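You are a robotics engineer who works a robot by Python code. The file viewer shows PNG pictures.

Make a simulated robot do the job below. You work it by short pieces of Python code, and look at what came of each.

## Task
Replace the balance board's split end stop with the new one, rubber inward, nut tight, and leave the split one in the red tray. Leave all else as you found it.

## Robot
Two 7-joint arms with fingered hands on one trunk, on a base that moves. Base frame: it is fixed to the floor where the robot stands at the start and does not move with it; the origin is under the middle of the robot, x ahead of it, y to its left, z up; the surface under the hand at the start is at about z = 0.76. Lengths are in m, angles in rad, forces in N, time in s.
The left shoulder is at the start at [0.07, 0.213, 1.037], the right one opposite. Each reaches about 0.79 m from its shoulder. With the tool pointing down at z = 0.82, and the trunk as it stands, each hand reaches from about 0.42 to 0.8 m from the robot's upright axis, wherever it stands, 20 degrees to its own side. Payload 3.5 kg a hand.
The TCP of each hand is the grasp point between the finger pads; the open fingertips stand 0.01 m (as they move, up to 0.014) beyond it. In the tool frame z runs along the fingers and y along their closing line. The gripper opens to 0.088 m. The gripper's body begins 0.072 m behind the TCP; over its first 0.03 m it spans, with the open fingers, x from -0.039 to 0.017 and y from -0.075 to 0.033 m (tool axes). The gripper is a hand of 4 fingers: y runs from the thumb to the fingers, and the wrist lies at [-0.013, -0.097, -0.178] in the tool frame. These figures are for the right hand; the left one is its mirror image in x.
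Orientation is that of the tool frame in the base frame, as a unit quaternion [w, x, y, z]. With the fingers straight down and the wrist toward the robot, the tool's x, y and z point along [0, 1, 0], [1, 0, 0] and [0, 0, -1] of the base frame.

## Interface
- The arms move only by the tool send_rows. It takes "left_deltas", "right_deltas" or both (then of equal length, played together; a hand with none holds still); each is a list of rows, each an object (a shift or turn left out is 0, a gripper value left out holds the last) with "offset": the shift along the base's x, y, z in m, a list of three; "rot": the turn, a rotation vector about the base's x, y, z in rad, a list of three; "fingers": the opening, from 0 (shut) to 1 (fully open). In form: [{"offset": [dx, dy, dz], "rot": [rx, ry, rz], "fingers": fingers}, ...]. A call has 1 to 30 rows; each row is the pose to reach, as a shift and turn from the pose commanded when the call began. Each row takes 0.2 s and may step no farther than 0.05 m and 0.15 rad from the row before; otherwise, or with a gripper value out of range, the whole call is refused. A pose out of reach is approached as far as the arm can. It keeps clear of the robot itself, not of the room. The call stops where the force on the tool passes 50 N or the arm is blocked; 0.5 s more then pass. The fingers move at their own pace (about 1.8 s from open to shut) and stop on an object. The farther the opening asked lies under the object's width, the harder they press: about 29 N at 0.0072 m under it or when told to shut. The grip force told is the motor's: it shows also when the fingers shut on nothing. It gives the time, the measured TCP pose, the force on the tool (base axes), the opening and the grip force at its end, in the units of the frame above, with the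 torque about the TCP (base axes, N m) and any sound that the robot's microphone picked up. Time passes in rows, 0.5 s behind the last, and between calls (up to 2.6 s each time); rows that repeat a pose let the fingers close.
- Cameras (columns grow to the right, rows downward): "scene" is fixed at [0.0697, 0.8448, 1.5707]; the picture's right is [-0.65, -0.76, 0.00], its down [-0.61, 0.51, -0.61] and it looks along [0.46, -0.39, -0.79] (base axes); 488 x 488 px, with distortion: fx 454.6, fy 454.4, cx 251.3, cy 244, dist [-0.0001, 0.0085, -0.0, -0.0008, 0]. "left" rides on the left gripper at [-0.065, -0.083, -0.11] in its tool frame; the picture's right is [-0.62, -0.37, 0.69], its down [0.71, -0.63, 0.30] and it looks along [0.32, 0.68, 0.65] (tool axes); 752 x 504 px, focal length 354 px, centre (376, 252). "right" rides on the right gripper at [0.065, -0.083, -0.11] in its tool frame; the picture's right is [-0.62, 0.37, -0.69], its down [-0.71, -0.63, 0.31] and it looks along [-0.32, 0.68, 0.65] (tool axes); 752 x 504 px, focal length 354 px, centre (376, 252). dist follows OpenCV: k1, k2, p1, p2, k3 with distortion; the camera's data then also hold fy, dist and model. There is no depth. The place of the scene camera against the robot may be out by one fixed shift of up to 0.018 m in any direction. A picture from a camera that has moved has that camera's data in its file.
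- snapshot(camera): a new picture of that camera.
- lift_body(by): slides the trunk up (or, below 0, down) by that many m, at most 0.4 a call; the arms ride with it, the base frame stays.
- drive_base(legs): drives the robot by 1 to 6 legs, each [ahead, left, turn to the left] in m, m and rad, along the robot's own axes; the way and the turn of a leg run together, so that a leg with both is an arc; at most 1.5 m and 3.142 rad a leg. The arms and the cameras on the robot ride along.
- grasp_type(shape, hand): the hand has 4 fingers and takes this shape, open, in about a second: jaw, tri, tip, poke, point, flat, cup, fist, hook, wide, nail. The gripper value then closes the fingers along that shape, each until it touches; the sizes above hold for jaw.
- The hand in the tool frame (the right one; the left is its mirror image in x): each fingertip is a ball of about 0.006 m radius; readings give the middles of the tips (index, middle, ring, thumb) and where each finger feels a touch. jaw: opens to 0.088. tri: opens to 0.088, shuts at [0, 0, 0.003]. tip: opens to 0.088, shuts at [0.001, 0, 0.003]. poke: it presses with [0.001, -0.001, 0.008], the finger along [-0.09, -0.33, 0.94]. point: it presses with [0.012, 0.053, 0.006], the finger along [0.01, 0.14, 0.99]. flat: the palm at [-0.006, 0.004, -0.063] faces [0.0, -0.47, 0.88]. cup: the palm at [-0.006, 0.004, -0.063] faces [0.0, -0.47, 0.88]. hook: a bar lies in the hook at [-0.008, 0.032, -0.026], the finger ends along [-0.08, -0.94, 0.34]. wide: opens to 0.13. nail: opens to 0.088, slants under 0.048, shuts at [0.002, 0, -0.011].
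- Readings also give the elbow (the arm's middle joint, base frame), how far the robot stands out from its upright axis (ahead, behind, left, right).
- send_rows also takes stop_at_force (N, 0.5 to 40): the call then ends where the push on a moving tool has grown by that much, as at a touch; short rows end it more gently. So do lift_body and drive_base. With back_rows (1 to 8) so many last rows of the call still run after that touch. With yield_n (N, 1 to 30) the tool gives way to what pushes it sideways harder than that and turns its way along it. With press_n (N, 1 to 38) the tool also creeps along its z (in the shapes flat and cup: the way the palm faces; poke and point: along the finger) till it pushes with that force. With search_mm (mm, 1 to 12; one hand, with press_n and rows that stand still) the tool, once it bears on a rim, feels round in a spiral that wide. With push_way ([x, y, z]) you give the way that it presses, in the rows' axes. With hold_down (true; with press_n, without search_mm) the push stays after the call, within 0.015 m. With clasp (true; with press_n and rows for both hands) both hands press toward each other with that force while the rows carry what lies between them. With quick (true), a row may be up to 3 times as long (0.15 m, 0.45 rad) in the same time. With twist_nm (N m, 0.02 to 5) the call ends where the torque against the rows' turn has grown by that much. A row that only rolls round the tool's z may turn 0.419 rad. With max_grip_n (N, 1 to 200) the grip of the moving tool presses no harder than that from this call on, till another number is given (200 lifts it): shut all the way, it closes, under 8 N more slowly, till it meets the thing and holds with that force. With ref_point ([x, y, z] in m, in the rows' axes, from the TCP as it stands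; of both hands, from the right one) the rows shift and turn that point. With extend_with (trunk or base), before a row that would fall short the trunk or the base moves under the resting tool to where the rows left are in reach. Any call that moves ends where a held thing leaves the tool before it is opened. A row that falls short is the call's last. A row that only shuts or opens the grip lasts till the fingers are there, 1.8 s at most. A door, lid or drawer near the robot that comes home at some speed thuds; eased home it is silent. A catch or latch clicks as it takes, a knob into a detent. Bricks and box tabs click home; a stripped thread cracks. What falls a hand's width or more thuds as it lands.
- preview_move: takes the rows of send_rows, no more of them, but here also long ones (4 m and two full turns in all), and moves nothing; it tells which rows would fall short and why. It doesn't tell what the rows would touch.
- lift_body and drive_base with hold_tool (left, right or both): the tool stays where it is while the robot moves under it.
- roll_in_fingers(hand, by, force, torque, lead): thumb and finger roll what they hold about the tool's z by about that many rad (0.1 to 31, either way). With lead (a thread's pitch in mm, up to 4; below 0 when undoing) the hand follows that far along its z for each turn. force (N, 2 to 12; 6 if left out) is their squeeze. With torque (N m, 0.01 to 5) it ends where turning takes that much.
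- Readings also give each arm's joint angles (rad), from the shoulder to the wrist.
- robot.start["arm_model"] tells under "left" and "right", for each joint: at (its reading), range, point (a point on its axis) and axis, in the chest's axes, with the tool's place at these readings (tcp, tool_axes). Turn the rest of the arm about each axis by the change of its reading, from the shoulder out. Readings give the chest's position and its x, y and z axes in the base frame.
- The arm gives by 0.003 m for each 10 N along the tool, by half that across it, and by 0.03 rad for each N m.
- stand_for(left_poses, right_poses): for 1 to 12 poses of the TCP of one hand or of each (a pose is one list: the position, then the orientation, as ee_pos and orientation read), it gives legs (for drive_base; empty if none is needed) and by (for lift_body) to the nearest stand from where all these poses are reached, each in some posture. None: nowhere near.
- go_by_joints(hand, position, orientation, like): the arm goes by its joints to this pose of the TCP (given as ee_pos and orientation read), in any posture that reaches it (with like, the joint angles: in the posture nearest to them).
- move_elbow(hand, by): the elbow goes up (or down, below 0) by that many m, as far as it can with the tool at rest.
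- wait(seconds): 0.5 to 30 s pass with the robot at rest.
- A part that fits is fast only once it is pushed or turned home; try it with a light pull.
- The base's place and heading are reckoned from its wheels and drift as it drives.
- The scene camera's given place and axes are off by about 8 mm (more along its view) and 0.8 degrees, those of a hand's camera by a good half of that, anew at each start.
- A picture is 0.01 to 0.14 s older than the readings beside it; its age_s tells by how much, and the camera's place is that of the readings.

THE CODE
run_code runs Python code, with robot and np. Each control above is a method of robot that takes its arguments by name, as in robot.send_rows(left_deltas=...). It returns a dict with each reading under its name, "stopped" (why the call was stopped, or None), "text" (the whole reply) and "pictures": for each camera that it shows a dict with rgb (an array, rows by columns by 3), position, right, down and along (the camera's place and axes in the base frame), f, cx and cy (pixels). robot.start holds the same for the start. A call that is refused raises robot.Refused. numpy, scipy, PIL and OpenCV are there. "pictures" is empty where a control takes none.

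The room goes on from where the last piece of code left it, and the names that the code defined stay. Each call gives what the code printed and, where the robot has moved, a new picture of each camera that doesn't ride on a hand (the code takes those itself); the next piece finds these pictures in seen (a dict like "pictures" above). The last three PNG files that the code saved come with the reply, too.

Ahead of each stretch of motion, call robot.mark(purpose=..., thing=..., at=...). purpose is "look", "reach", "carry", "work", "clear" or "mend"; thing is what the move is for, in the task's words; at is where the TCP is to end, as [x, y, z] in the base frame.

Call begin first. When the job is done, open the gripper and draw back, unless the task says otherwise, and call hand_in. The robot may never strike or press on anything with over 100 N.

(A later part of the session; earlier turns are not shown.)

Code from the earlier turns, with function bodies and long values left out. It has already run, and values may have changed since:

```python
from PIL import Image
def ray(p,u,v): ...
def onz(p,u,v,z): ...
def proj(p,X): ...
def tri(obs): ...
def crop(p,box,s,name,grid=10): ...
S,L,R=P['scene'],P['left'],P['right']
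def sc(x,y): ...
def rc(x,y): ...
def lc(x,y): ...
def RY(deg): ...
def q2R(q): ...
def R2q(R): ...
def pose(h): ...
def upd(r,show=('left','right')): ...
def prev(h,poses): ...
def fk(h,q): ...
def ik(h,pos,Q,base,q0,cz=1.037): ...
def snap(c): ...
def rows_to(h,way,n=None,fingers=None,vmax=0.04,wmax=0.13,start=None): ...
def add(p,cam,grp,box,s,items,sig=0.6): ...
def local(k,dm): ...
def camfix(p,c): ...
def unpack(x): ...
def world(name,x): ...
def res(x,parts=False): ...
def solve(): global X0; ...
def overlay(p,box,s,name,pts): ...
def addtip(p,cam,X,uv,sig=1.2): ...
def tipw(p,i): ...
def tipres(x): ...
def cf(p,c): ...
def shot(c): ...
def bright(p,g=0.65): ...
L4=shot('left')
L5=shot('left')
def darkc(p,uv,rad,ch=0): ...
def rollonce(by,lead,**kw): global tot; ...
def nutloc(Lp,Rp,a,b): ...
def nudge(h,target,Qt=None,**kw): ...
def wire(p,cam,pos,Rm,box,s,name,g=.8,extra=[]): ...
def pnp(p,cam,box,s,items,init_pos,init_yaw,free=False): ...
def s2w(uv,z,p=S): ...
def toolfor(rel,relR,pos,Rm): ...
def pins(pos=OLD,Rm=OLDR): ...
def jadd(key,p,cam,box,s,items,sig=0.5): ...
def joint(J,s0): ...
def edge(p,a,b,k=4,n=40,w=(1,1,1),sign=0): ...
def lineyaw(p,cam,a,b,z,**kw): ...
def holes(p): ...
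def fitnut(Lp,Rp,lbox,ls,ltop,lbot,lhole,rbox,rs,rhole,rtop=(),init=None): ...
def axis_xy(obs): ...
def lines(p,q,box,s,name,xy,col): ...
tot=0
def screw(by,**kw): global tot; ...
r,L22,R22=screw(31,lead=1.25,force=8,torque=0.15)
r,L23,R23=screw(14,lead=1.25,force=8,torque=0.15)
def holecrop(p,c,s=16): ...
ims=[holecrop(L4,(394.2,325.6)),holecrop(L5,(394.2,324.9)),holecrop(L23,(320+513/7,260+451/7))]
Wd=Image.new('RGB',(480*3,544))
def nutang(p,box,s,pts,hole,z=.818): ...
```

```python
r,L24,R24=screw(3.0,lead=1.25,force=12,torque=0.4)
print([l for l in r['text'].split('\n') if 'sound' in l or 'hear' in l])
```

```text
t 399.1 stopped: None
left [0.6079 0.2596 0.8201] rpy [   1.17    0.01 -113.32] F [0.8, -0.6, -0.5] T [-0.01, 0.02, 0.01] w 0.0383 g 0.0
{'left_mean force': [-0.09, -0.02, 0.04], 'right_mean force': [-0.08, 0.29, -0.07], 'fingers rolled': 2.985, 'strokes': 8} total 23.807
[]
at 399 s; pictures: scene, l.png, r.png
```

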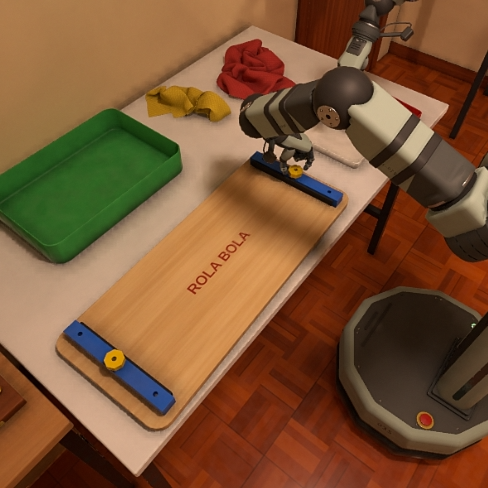

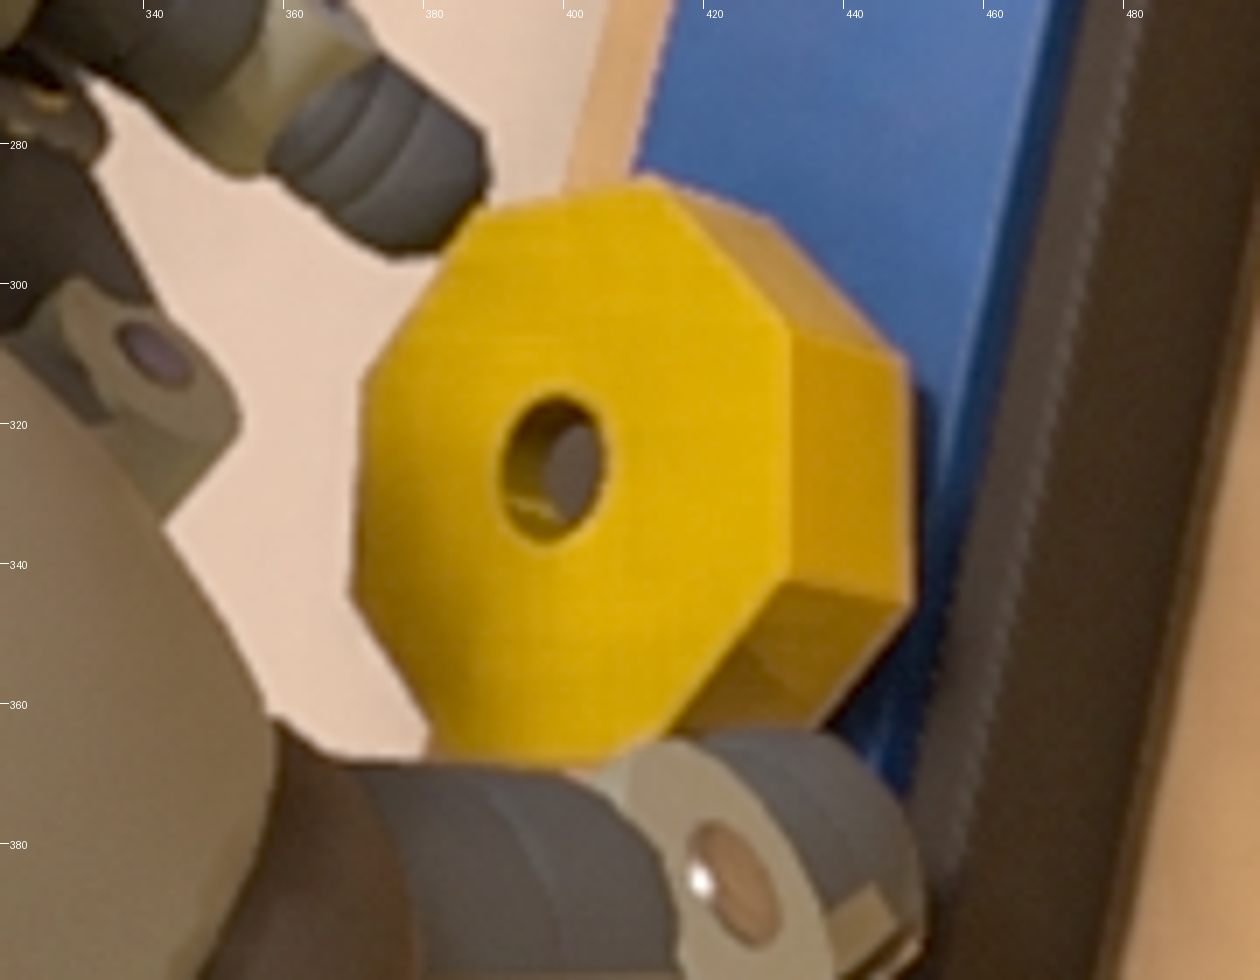

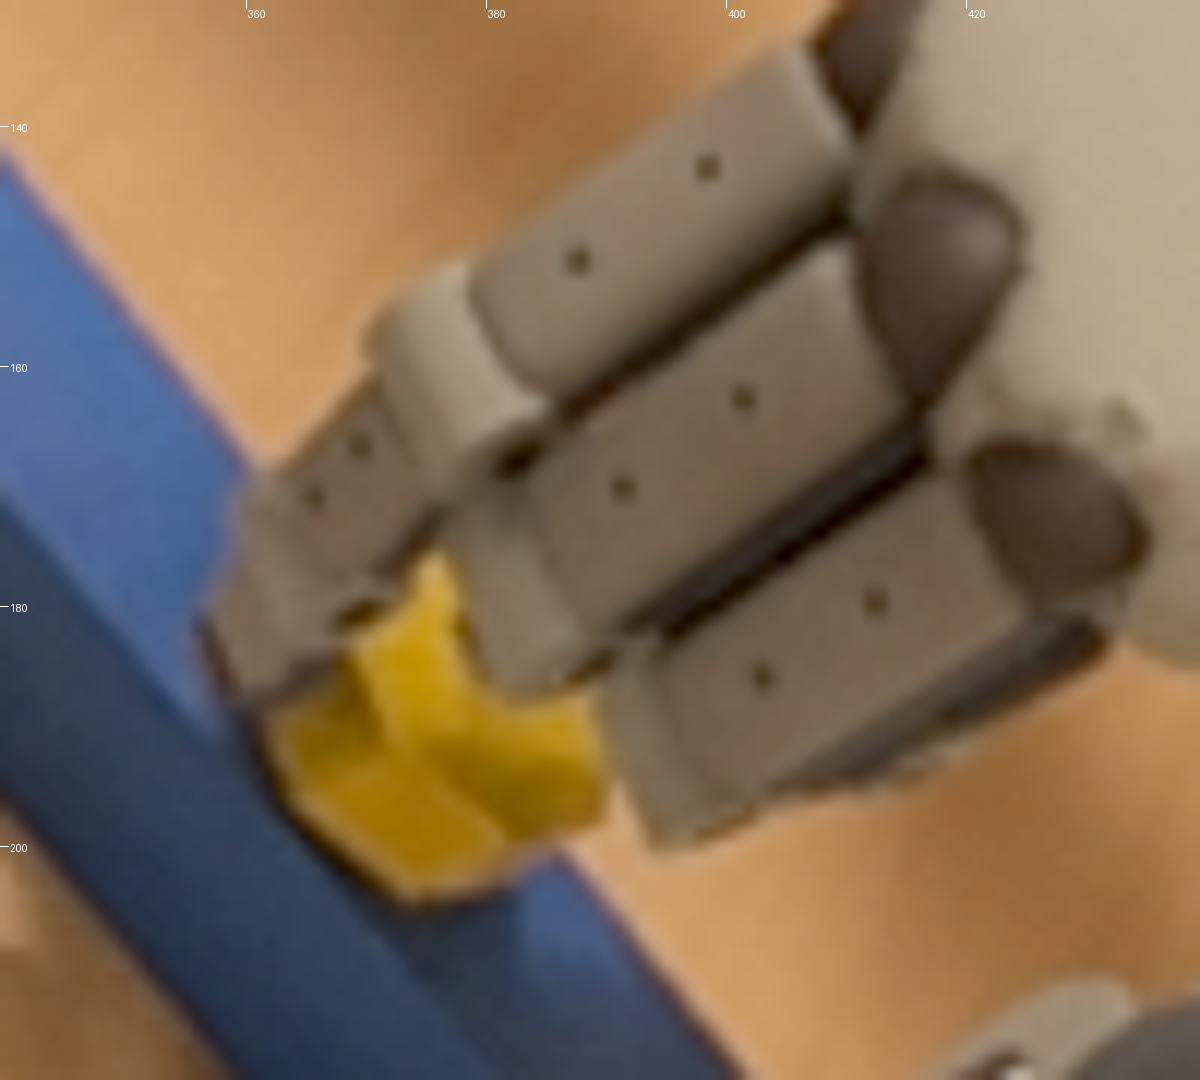

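```python
ims=[holecrop(L4,(394.2,325.6)),holecrop(L23,(320+513/7,260+451/7)),holecrop(L24,(320+553/7,260+470/7))]
Wd=Image.new('RGB',(480*3,544)); [Wd.paste(a_,(480*i,0)) for i,a_ in enumerate(ims)]; Wd.save('l.png')
an=nutang(L24,(320,260),7,[(650,178),(787,325),(785,582),(480,212),(362,385),(352,598)],(553,470)); print(an)
q=cf(L24,'left'); print(onz(q,320+553/7,260+470/7,.818))
print(r['text'])
Image.fromarray(bright(L24,.8)['rgb']).resize((1504,1008),Image.BICUBIC).save('r.png')
```

```text
8.076764817064815
[0.6077 0.2601 0.818 ]
time_s: 399.1
left_ee_pos: [0.6079, 0.2596, 0.8201]
left_orientation: [0.002, 0.979, -0.202, 0.01]
left_contact_force: [0.8, -0.6, -0.5]
left_mean force: [-0.09, -0.02, 0.04]
left_wrist_torque: [-0.01, 0.02, 0.01]
left_gripper_width: 0.0383
left_grip_force: 0.0
left_shape: tip
left_fingertips: [[-0.0001, 0.0251, 0.0042], [0.0067, -0.0045, -0.0402], [0.0216, -0.0056, -0.0468], [-0.001, -0.0264, 0.0024]]
left_joint angles: [2.129, 0.113, 0.136, 1.356, -0.737, -1.038, -1.602]
left_elbow: [0.4206, 0.3695, 1.169]
right_ee_pos: [0.6536, 0.0484, 0.9221]
right_orientation: [-0.001, -0.12, 0.993, 0.003]
right_contact_force: [-0.5, 0.6, 0.9]
right_mean force: [-0.08, 0.29, -0.07]
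right_wrist_torque: [0.03, 0.02, 0.01]
right_gripper_width: 0.0525
right_grip_force: 0.0
right_shape: jaw
right_fingertips: [[0.0043, 0.0321, 0.0043], [-0.0092, 0.0321, 0.0034], [-0.0225, 0.0329, -0.0001], [0.0002, -0.033, 0.0025]]
right_joint angles: [2.454, 0.483, 0.468, 1.691, 0.005, -0.862, -1.508]
right_elbow: [0.4769, -0.2159, 1.2233]
trunk travel left (down, up): [-0.598, 0.242]
robot x, y, heading: [0.1488, 0.0569, 0.22]
stands out: [0.611, 0.265, 0.296, 0.413]
chest position: [0.1555, 0.06, 1.0336]
chest axes: [[0.9757, 0.2191, -0.0037], [-0.2191, 0.9757, 0.0003], [0.0037, 0.0005, 1.0]]
fingers rolled: 2.985
strokes: 8
at 399 s; pictures: l.png, r.png
```

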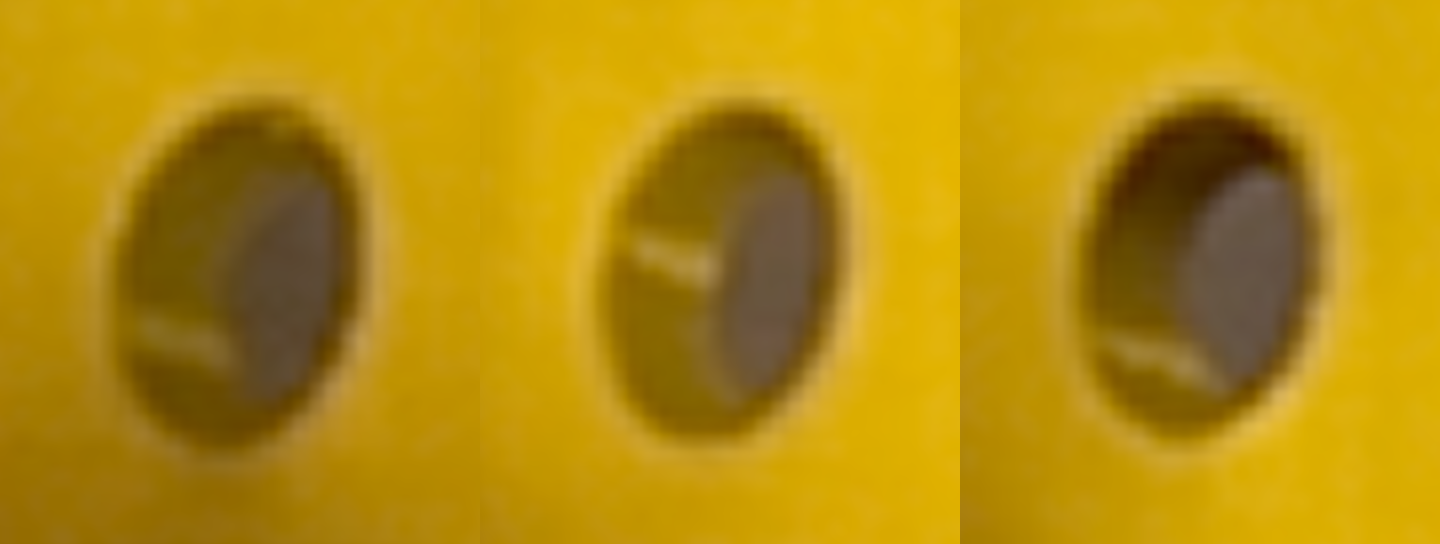

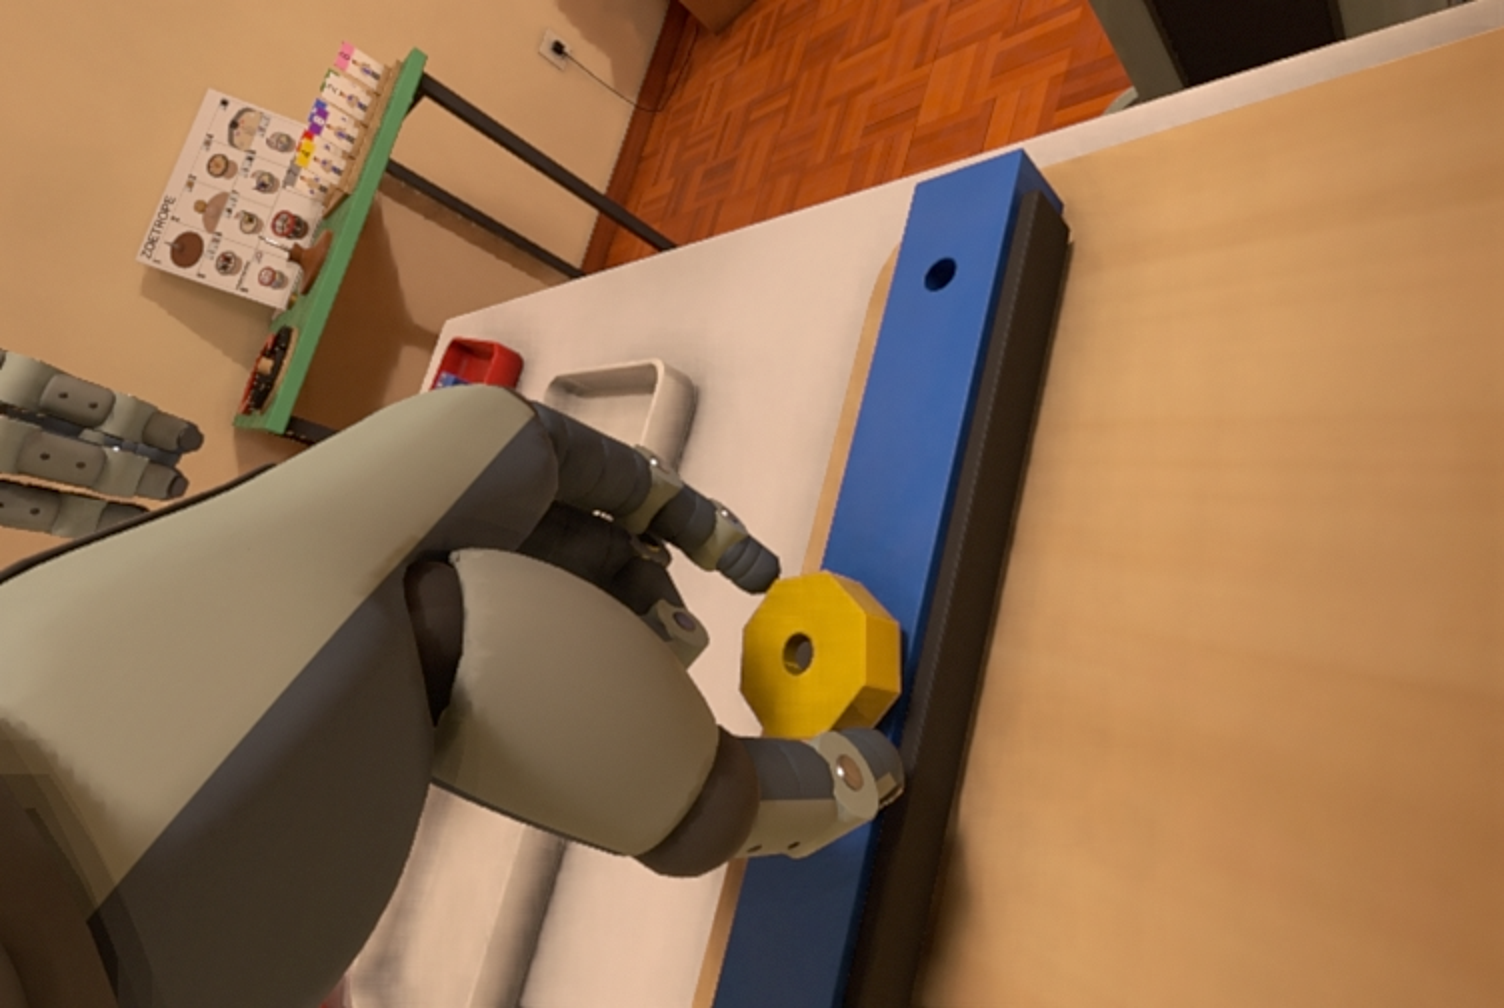

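```python
robot.mark(purpose='work',thing='nut',at=[0.6078,0.2600,0.8157])
p,Q=pose('left'); tg=np.array([0.6078,0.2600,0.8157]); rv=(RY(-103)*Q.inv()).as_rotvec()
rows=[dict(offset=((tg-p)*k).tolist(),rot=(rv*k).tolist(),fingers=0.47) for k in (.5,1)]
rows.append(dict(rows[-1],fingers=0.0))
r=upd(robot.send_rows(left_deltas=rows,max_grip_n=22),show=('left',)); print(r.get('left_touch'))
L25=shot('left')
rows=[dict(rot=[0,0,-0.04*i]) for i in range(1,16)]
r=upd(robot.send_rows(left_deltas=rows,twist_nm=0.4),show=('left',)); print(r.get('left_touch'),r['left_fingertips'],[l for l in r['text'].split('\n') if 'sound' in l or 'hear' in l])
L26=shot('left')
crop(bright(L25),(320,260,500,400),7,'l.png',20);crop(bright(L26),(320,260,500,400),7,'r.png',20)
```

```text
t 401.3 stopped: None
left [0.6073 0.2603 0.8172] rpy [   0.38   -0.3  -103.21] F [-1.4, -0.6, 0.2] T [0.02, 0.01, -0.05] w 0.0249 g 22.1
[[0.0014, 0.017, 0.0032], None, None, [-0.0001, -0.0155, 0.0015]]
t 404.1 stopped: stopped in row 9 (left hand): the torque grew by the amount asked; the commanded pose is now the measured one
left [0.6088 0.2593 0.8162] rpy [   0.72   -0.04 -120.74] F [1.9, -1.7, -1.2] T [-0.01, -0.01, 0.4] w 0.0244 g 22.2
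[[0.0005, 0.0172, 0.0031], None, None, [-0.0033, -0.0157, 0.0021]] [[0.0007, 0.0195, 0.0033], [0.0067, -0.0019, -0.0493], [0.0207, -0.0046, -0.0545], [-0.0051, -0.0186, 0.0027]] []
at 404 s; pictures: scene, l.png, r.png
```

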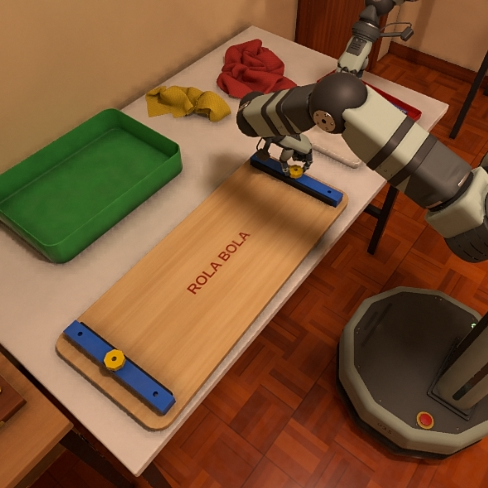

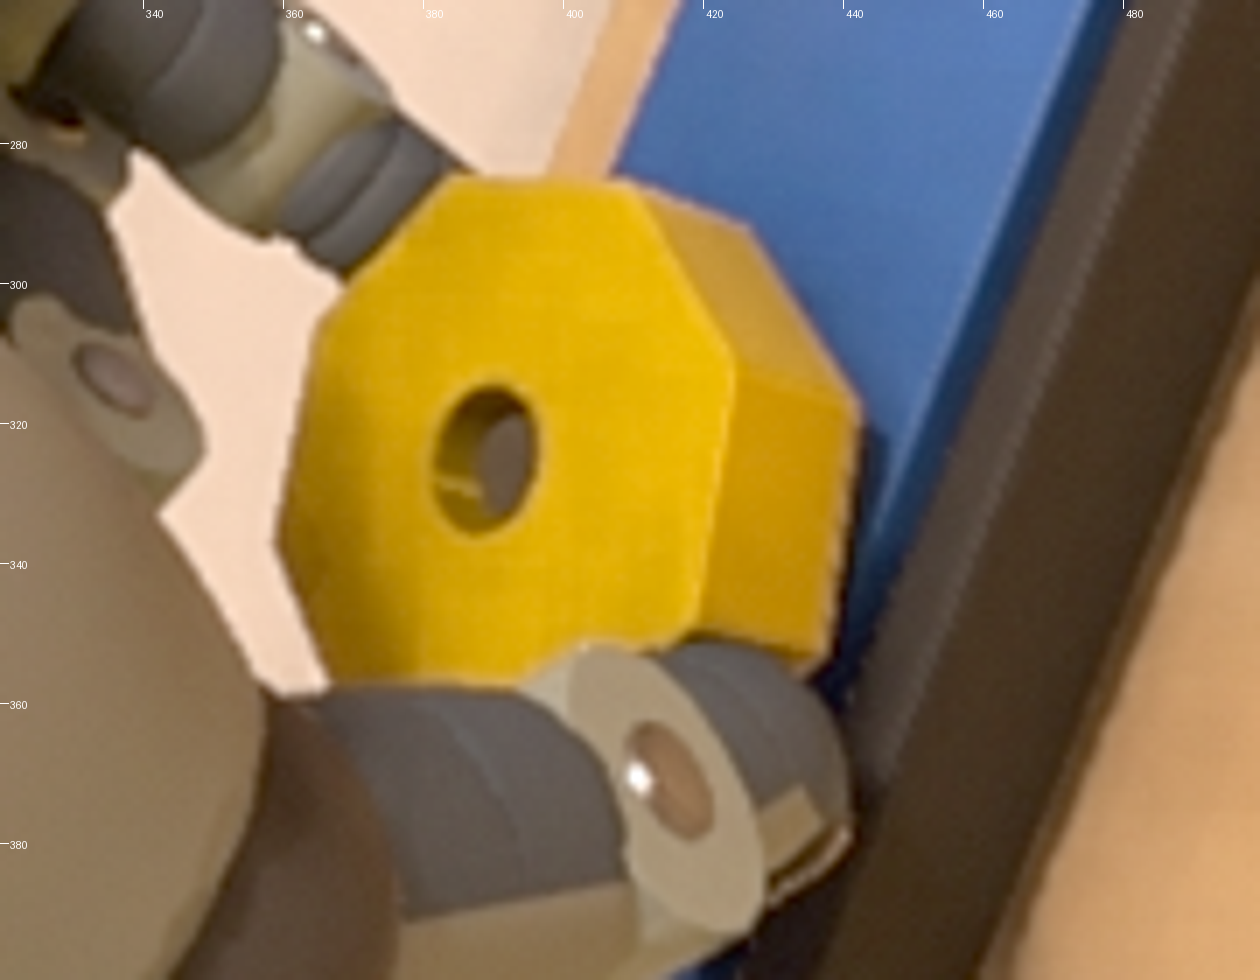

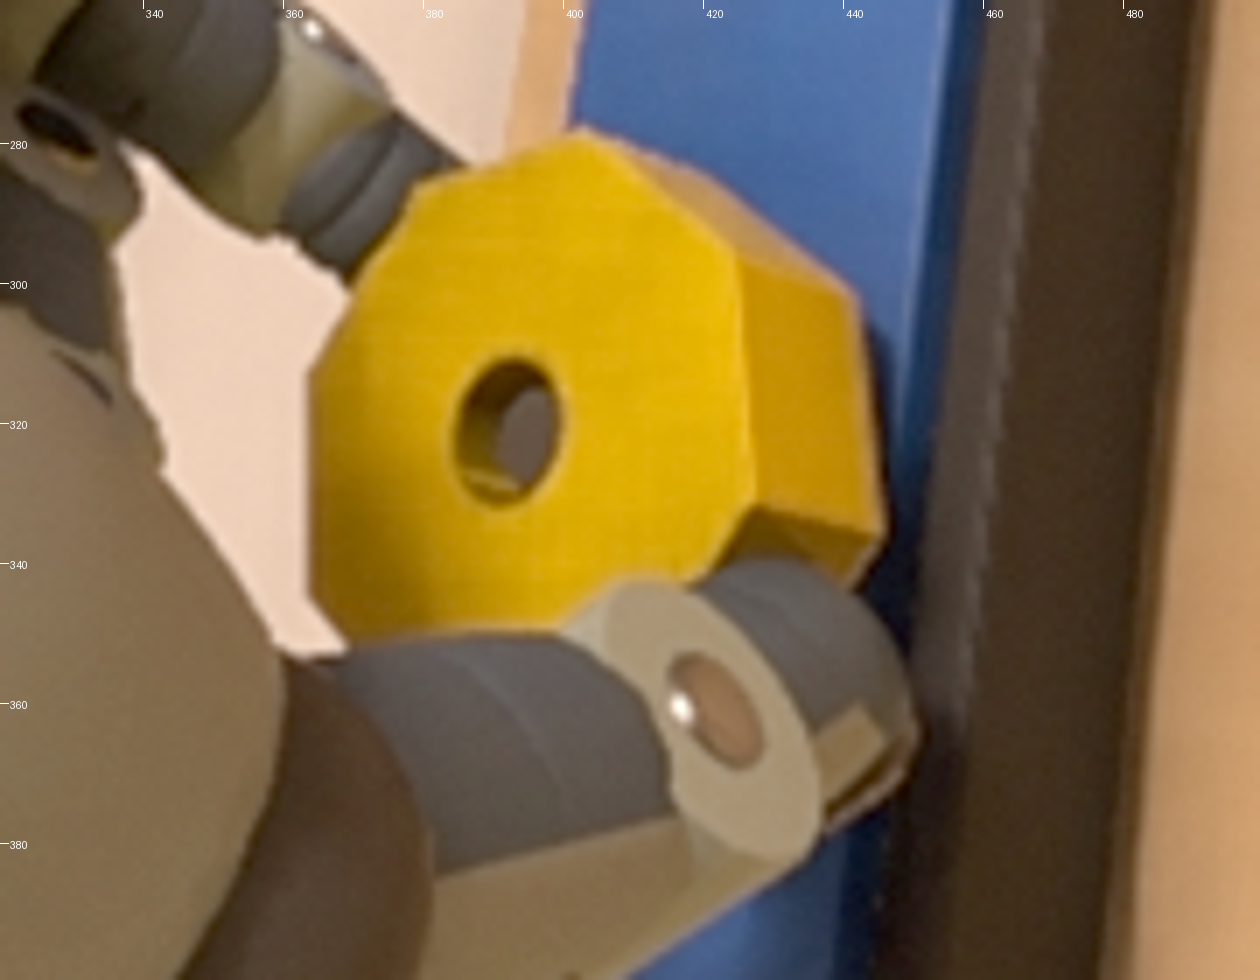

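```python
print(nutang(L25,(320,260),7,[(452,178),(632,182),(732,362),(697,628),(320,325),(276,542)],(486,459)))
print(nutang(L26,(320,260),7,[(585,130),(738,258),(755,505),(415,185),(311,375),(309,600)],(508,430)))
for p_,uv in ((L25,(486,459)),(L26,(508,430))): print(onz(cf(p_,'left'),320+uv[0]/7,260+uv[1]/7,.818))
```

```text
8.131647613419018
6.775082687057232
[0.6069 0.2609 0.818 ]
[0.6068 0.2608 0.818 ]
at 404 s; pictures: none, as the robot has not moved
```

```python
robot.mark(purpose='clear',thing='nut',at=[0.55,0.40,0.94])
upd(robot.send_rows(left_deltas=[dict(fingers=0.62)]),show=('left',))
p,Q=pose('left')
rows=rows_to('left',[([p[0],p[1],0.855],None),([0.59,0.31,0.905],RY(-90)),([0.55,0.40,0.94],RY(-55))],vmax=0.035,fingers=1.0)
r=upd(robot.send_rows(left_deltas=rows))
L27=shot('left');R27=shot('right');S27=snap('scene')
Image.fromarray(bright(L27,.8)['rgb']).resize((1504,1008),Image.BICUBIC).save('l.png')
Image.fromarray(bright(R27,.8)['rgb']).resize((1504,1008),Image.BICUBIC).save('r.png')
Wd=Image.new('RGB',(1952,976)); Wd.paste(Image.fromarray(S['rgb']).resize((976,976),Image.BICUBIC),(0,0)); Wd.paste(Image.fromarray(S27['rgb']).resize((976,976),Image.BICUBIC),(976,0)); Wd.save('s.png')
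```

```text
t 405.8 stopped: None
left [0.6083 0.2596 0.8156] rpy [   0.42   -0.24 -121.44] F [-0.2, 0.8, 0.7] T [0.01, -0.01, -0.02] w 0.0536 g 0.1
t 408.9 stopped: None
left [0.5509 0.4012 0.9389] rpy [  0.11  -0.03 -55.09] F [0.1, 0.0, 0.1] T [-0.01, 0.02, 0.0] w 0.0859 g 0.0
right [0.6536 0.0489 0.922 ] rpy [  0.09  -0.24 103.78] F [0.1, 0.3, -0.5] T [-0.01, 0.01, 0.02] w 0.0525 g 0.1
at 409 s; pictures: scene, l.png, r.png, s.png
```

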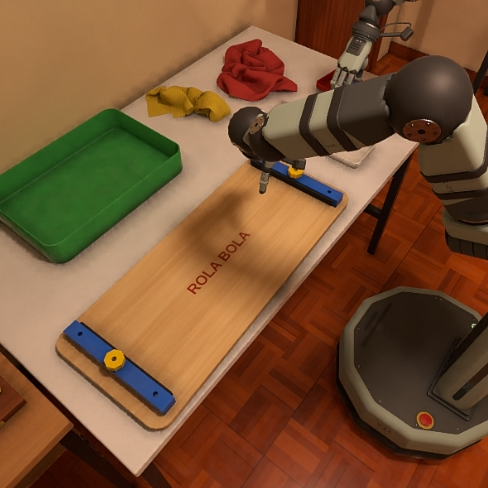

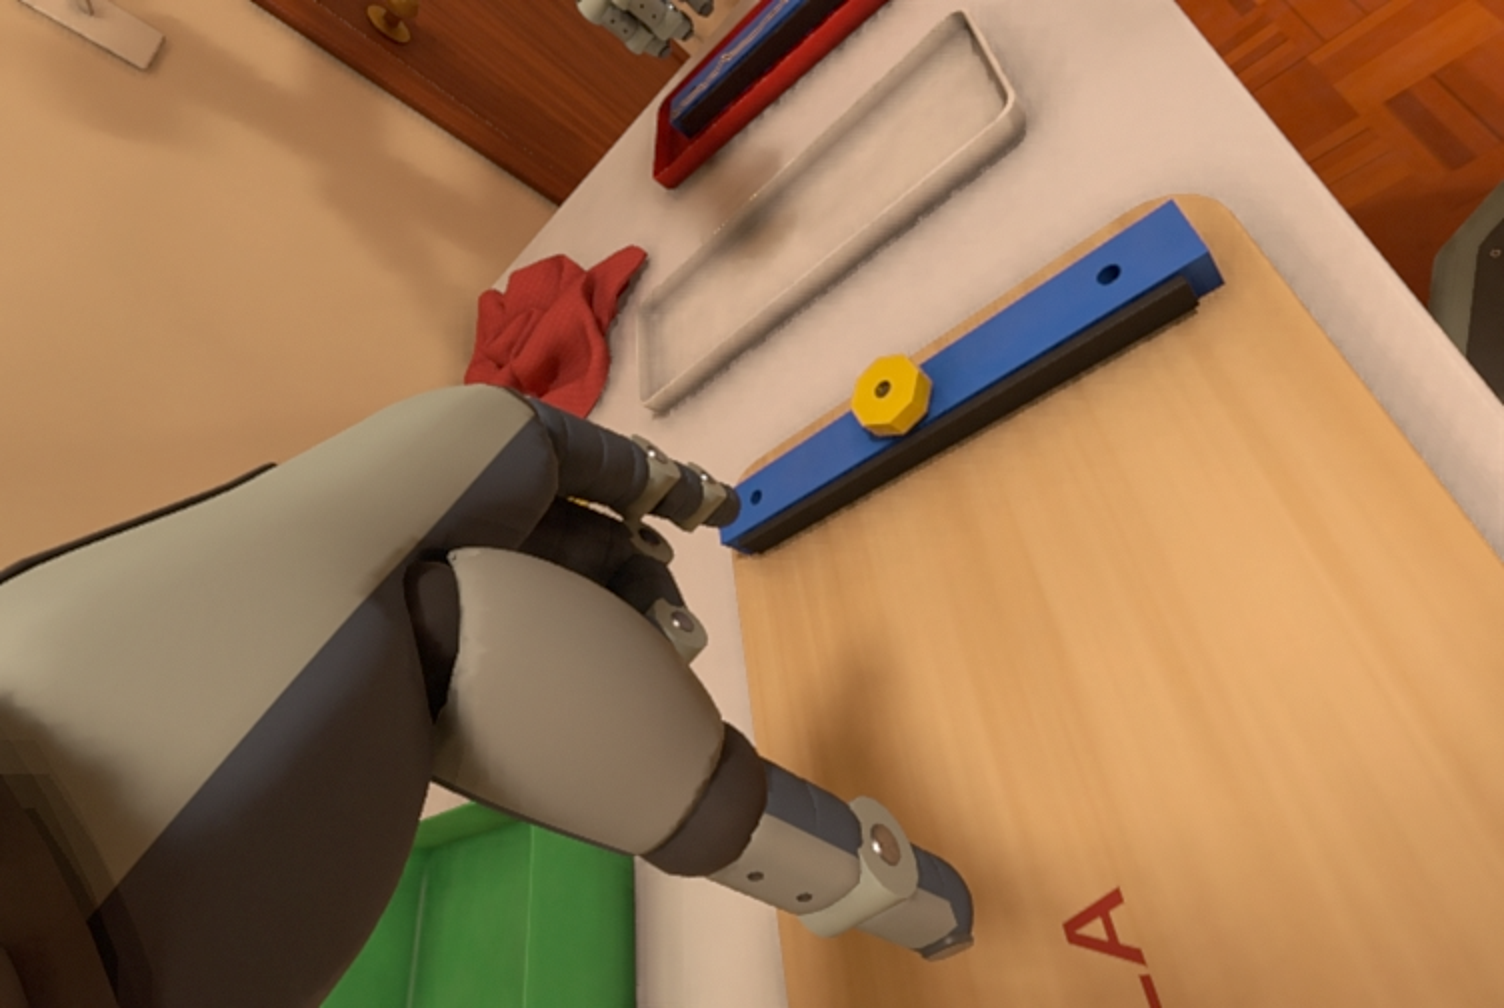

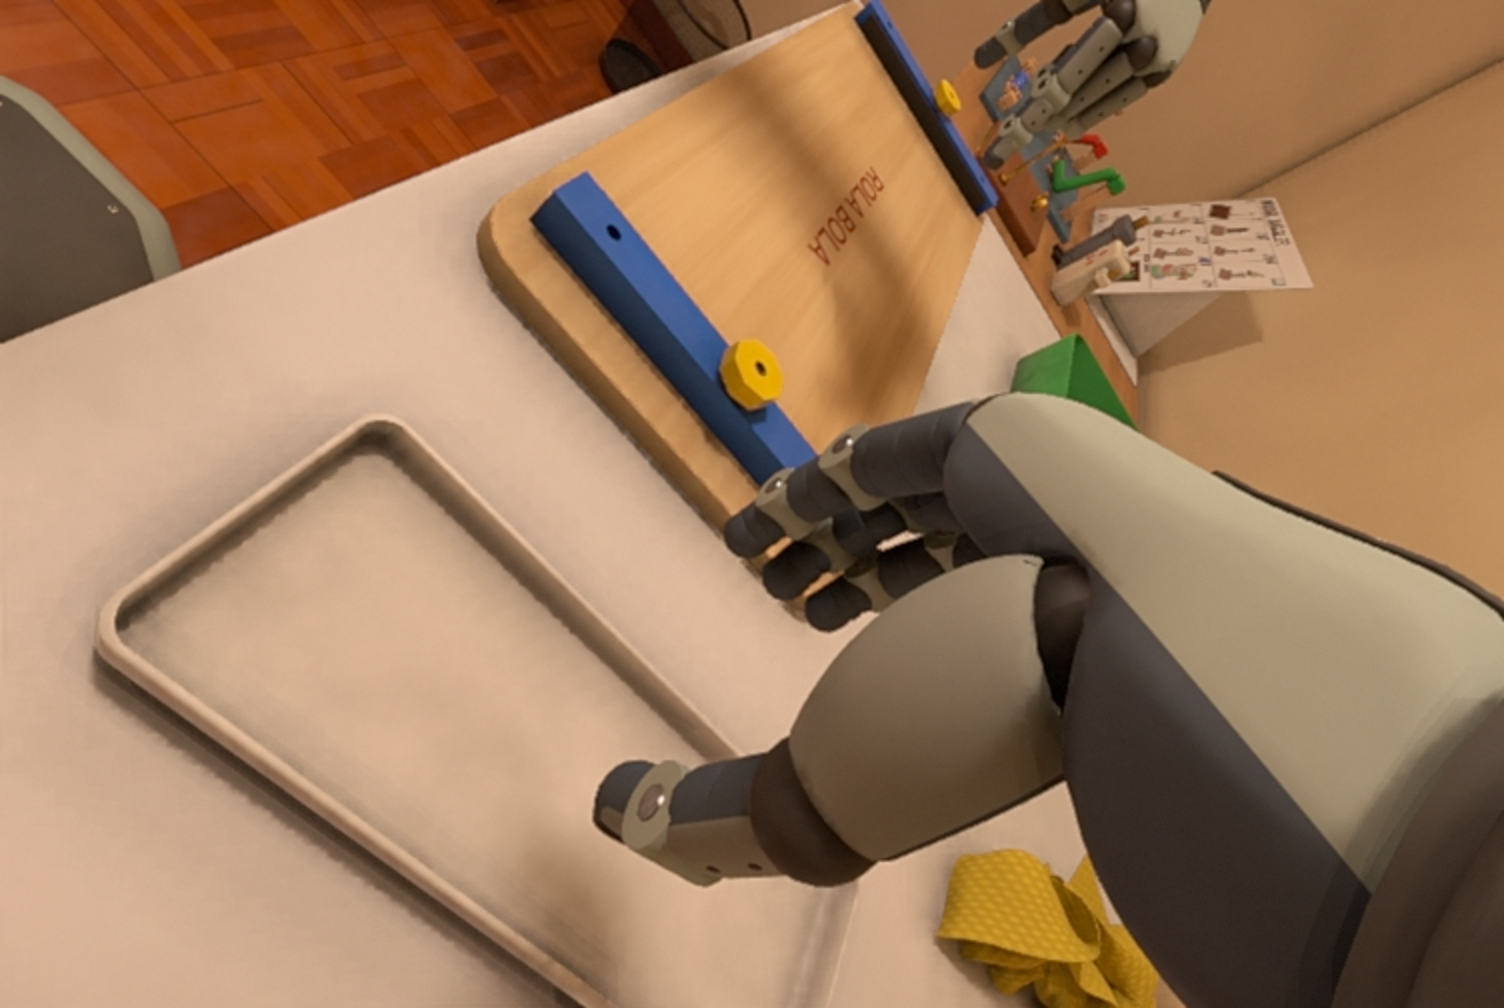

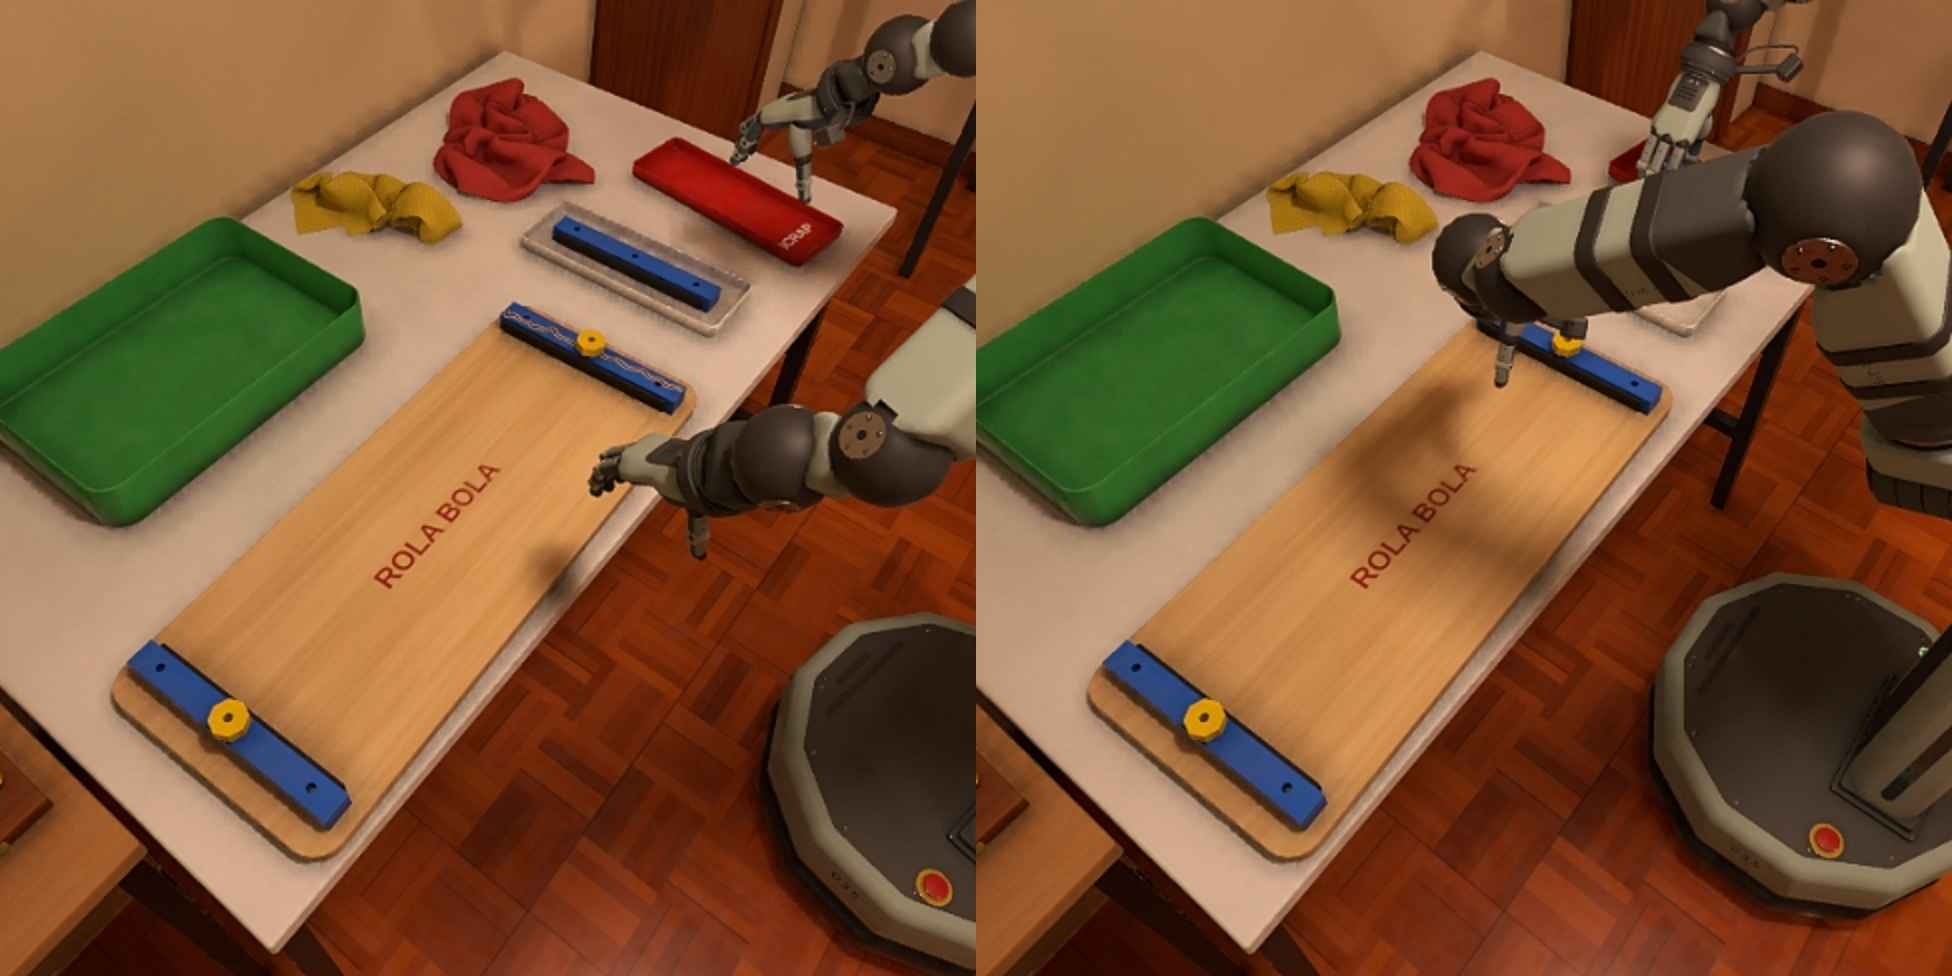

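Request:
hand_in()

```text
Handed in.
```

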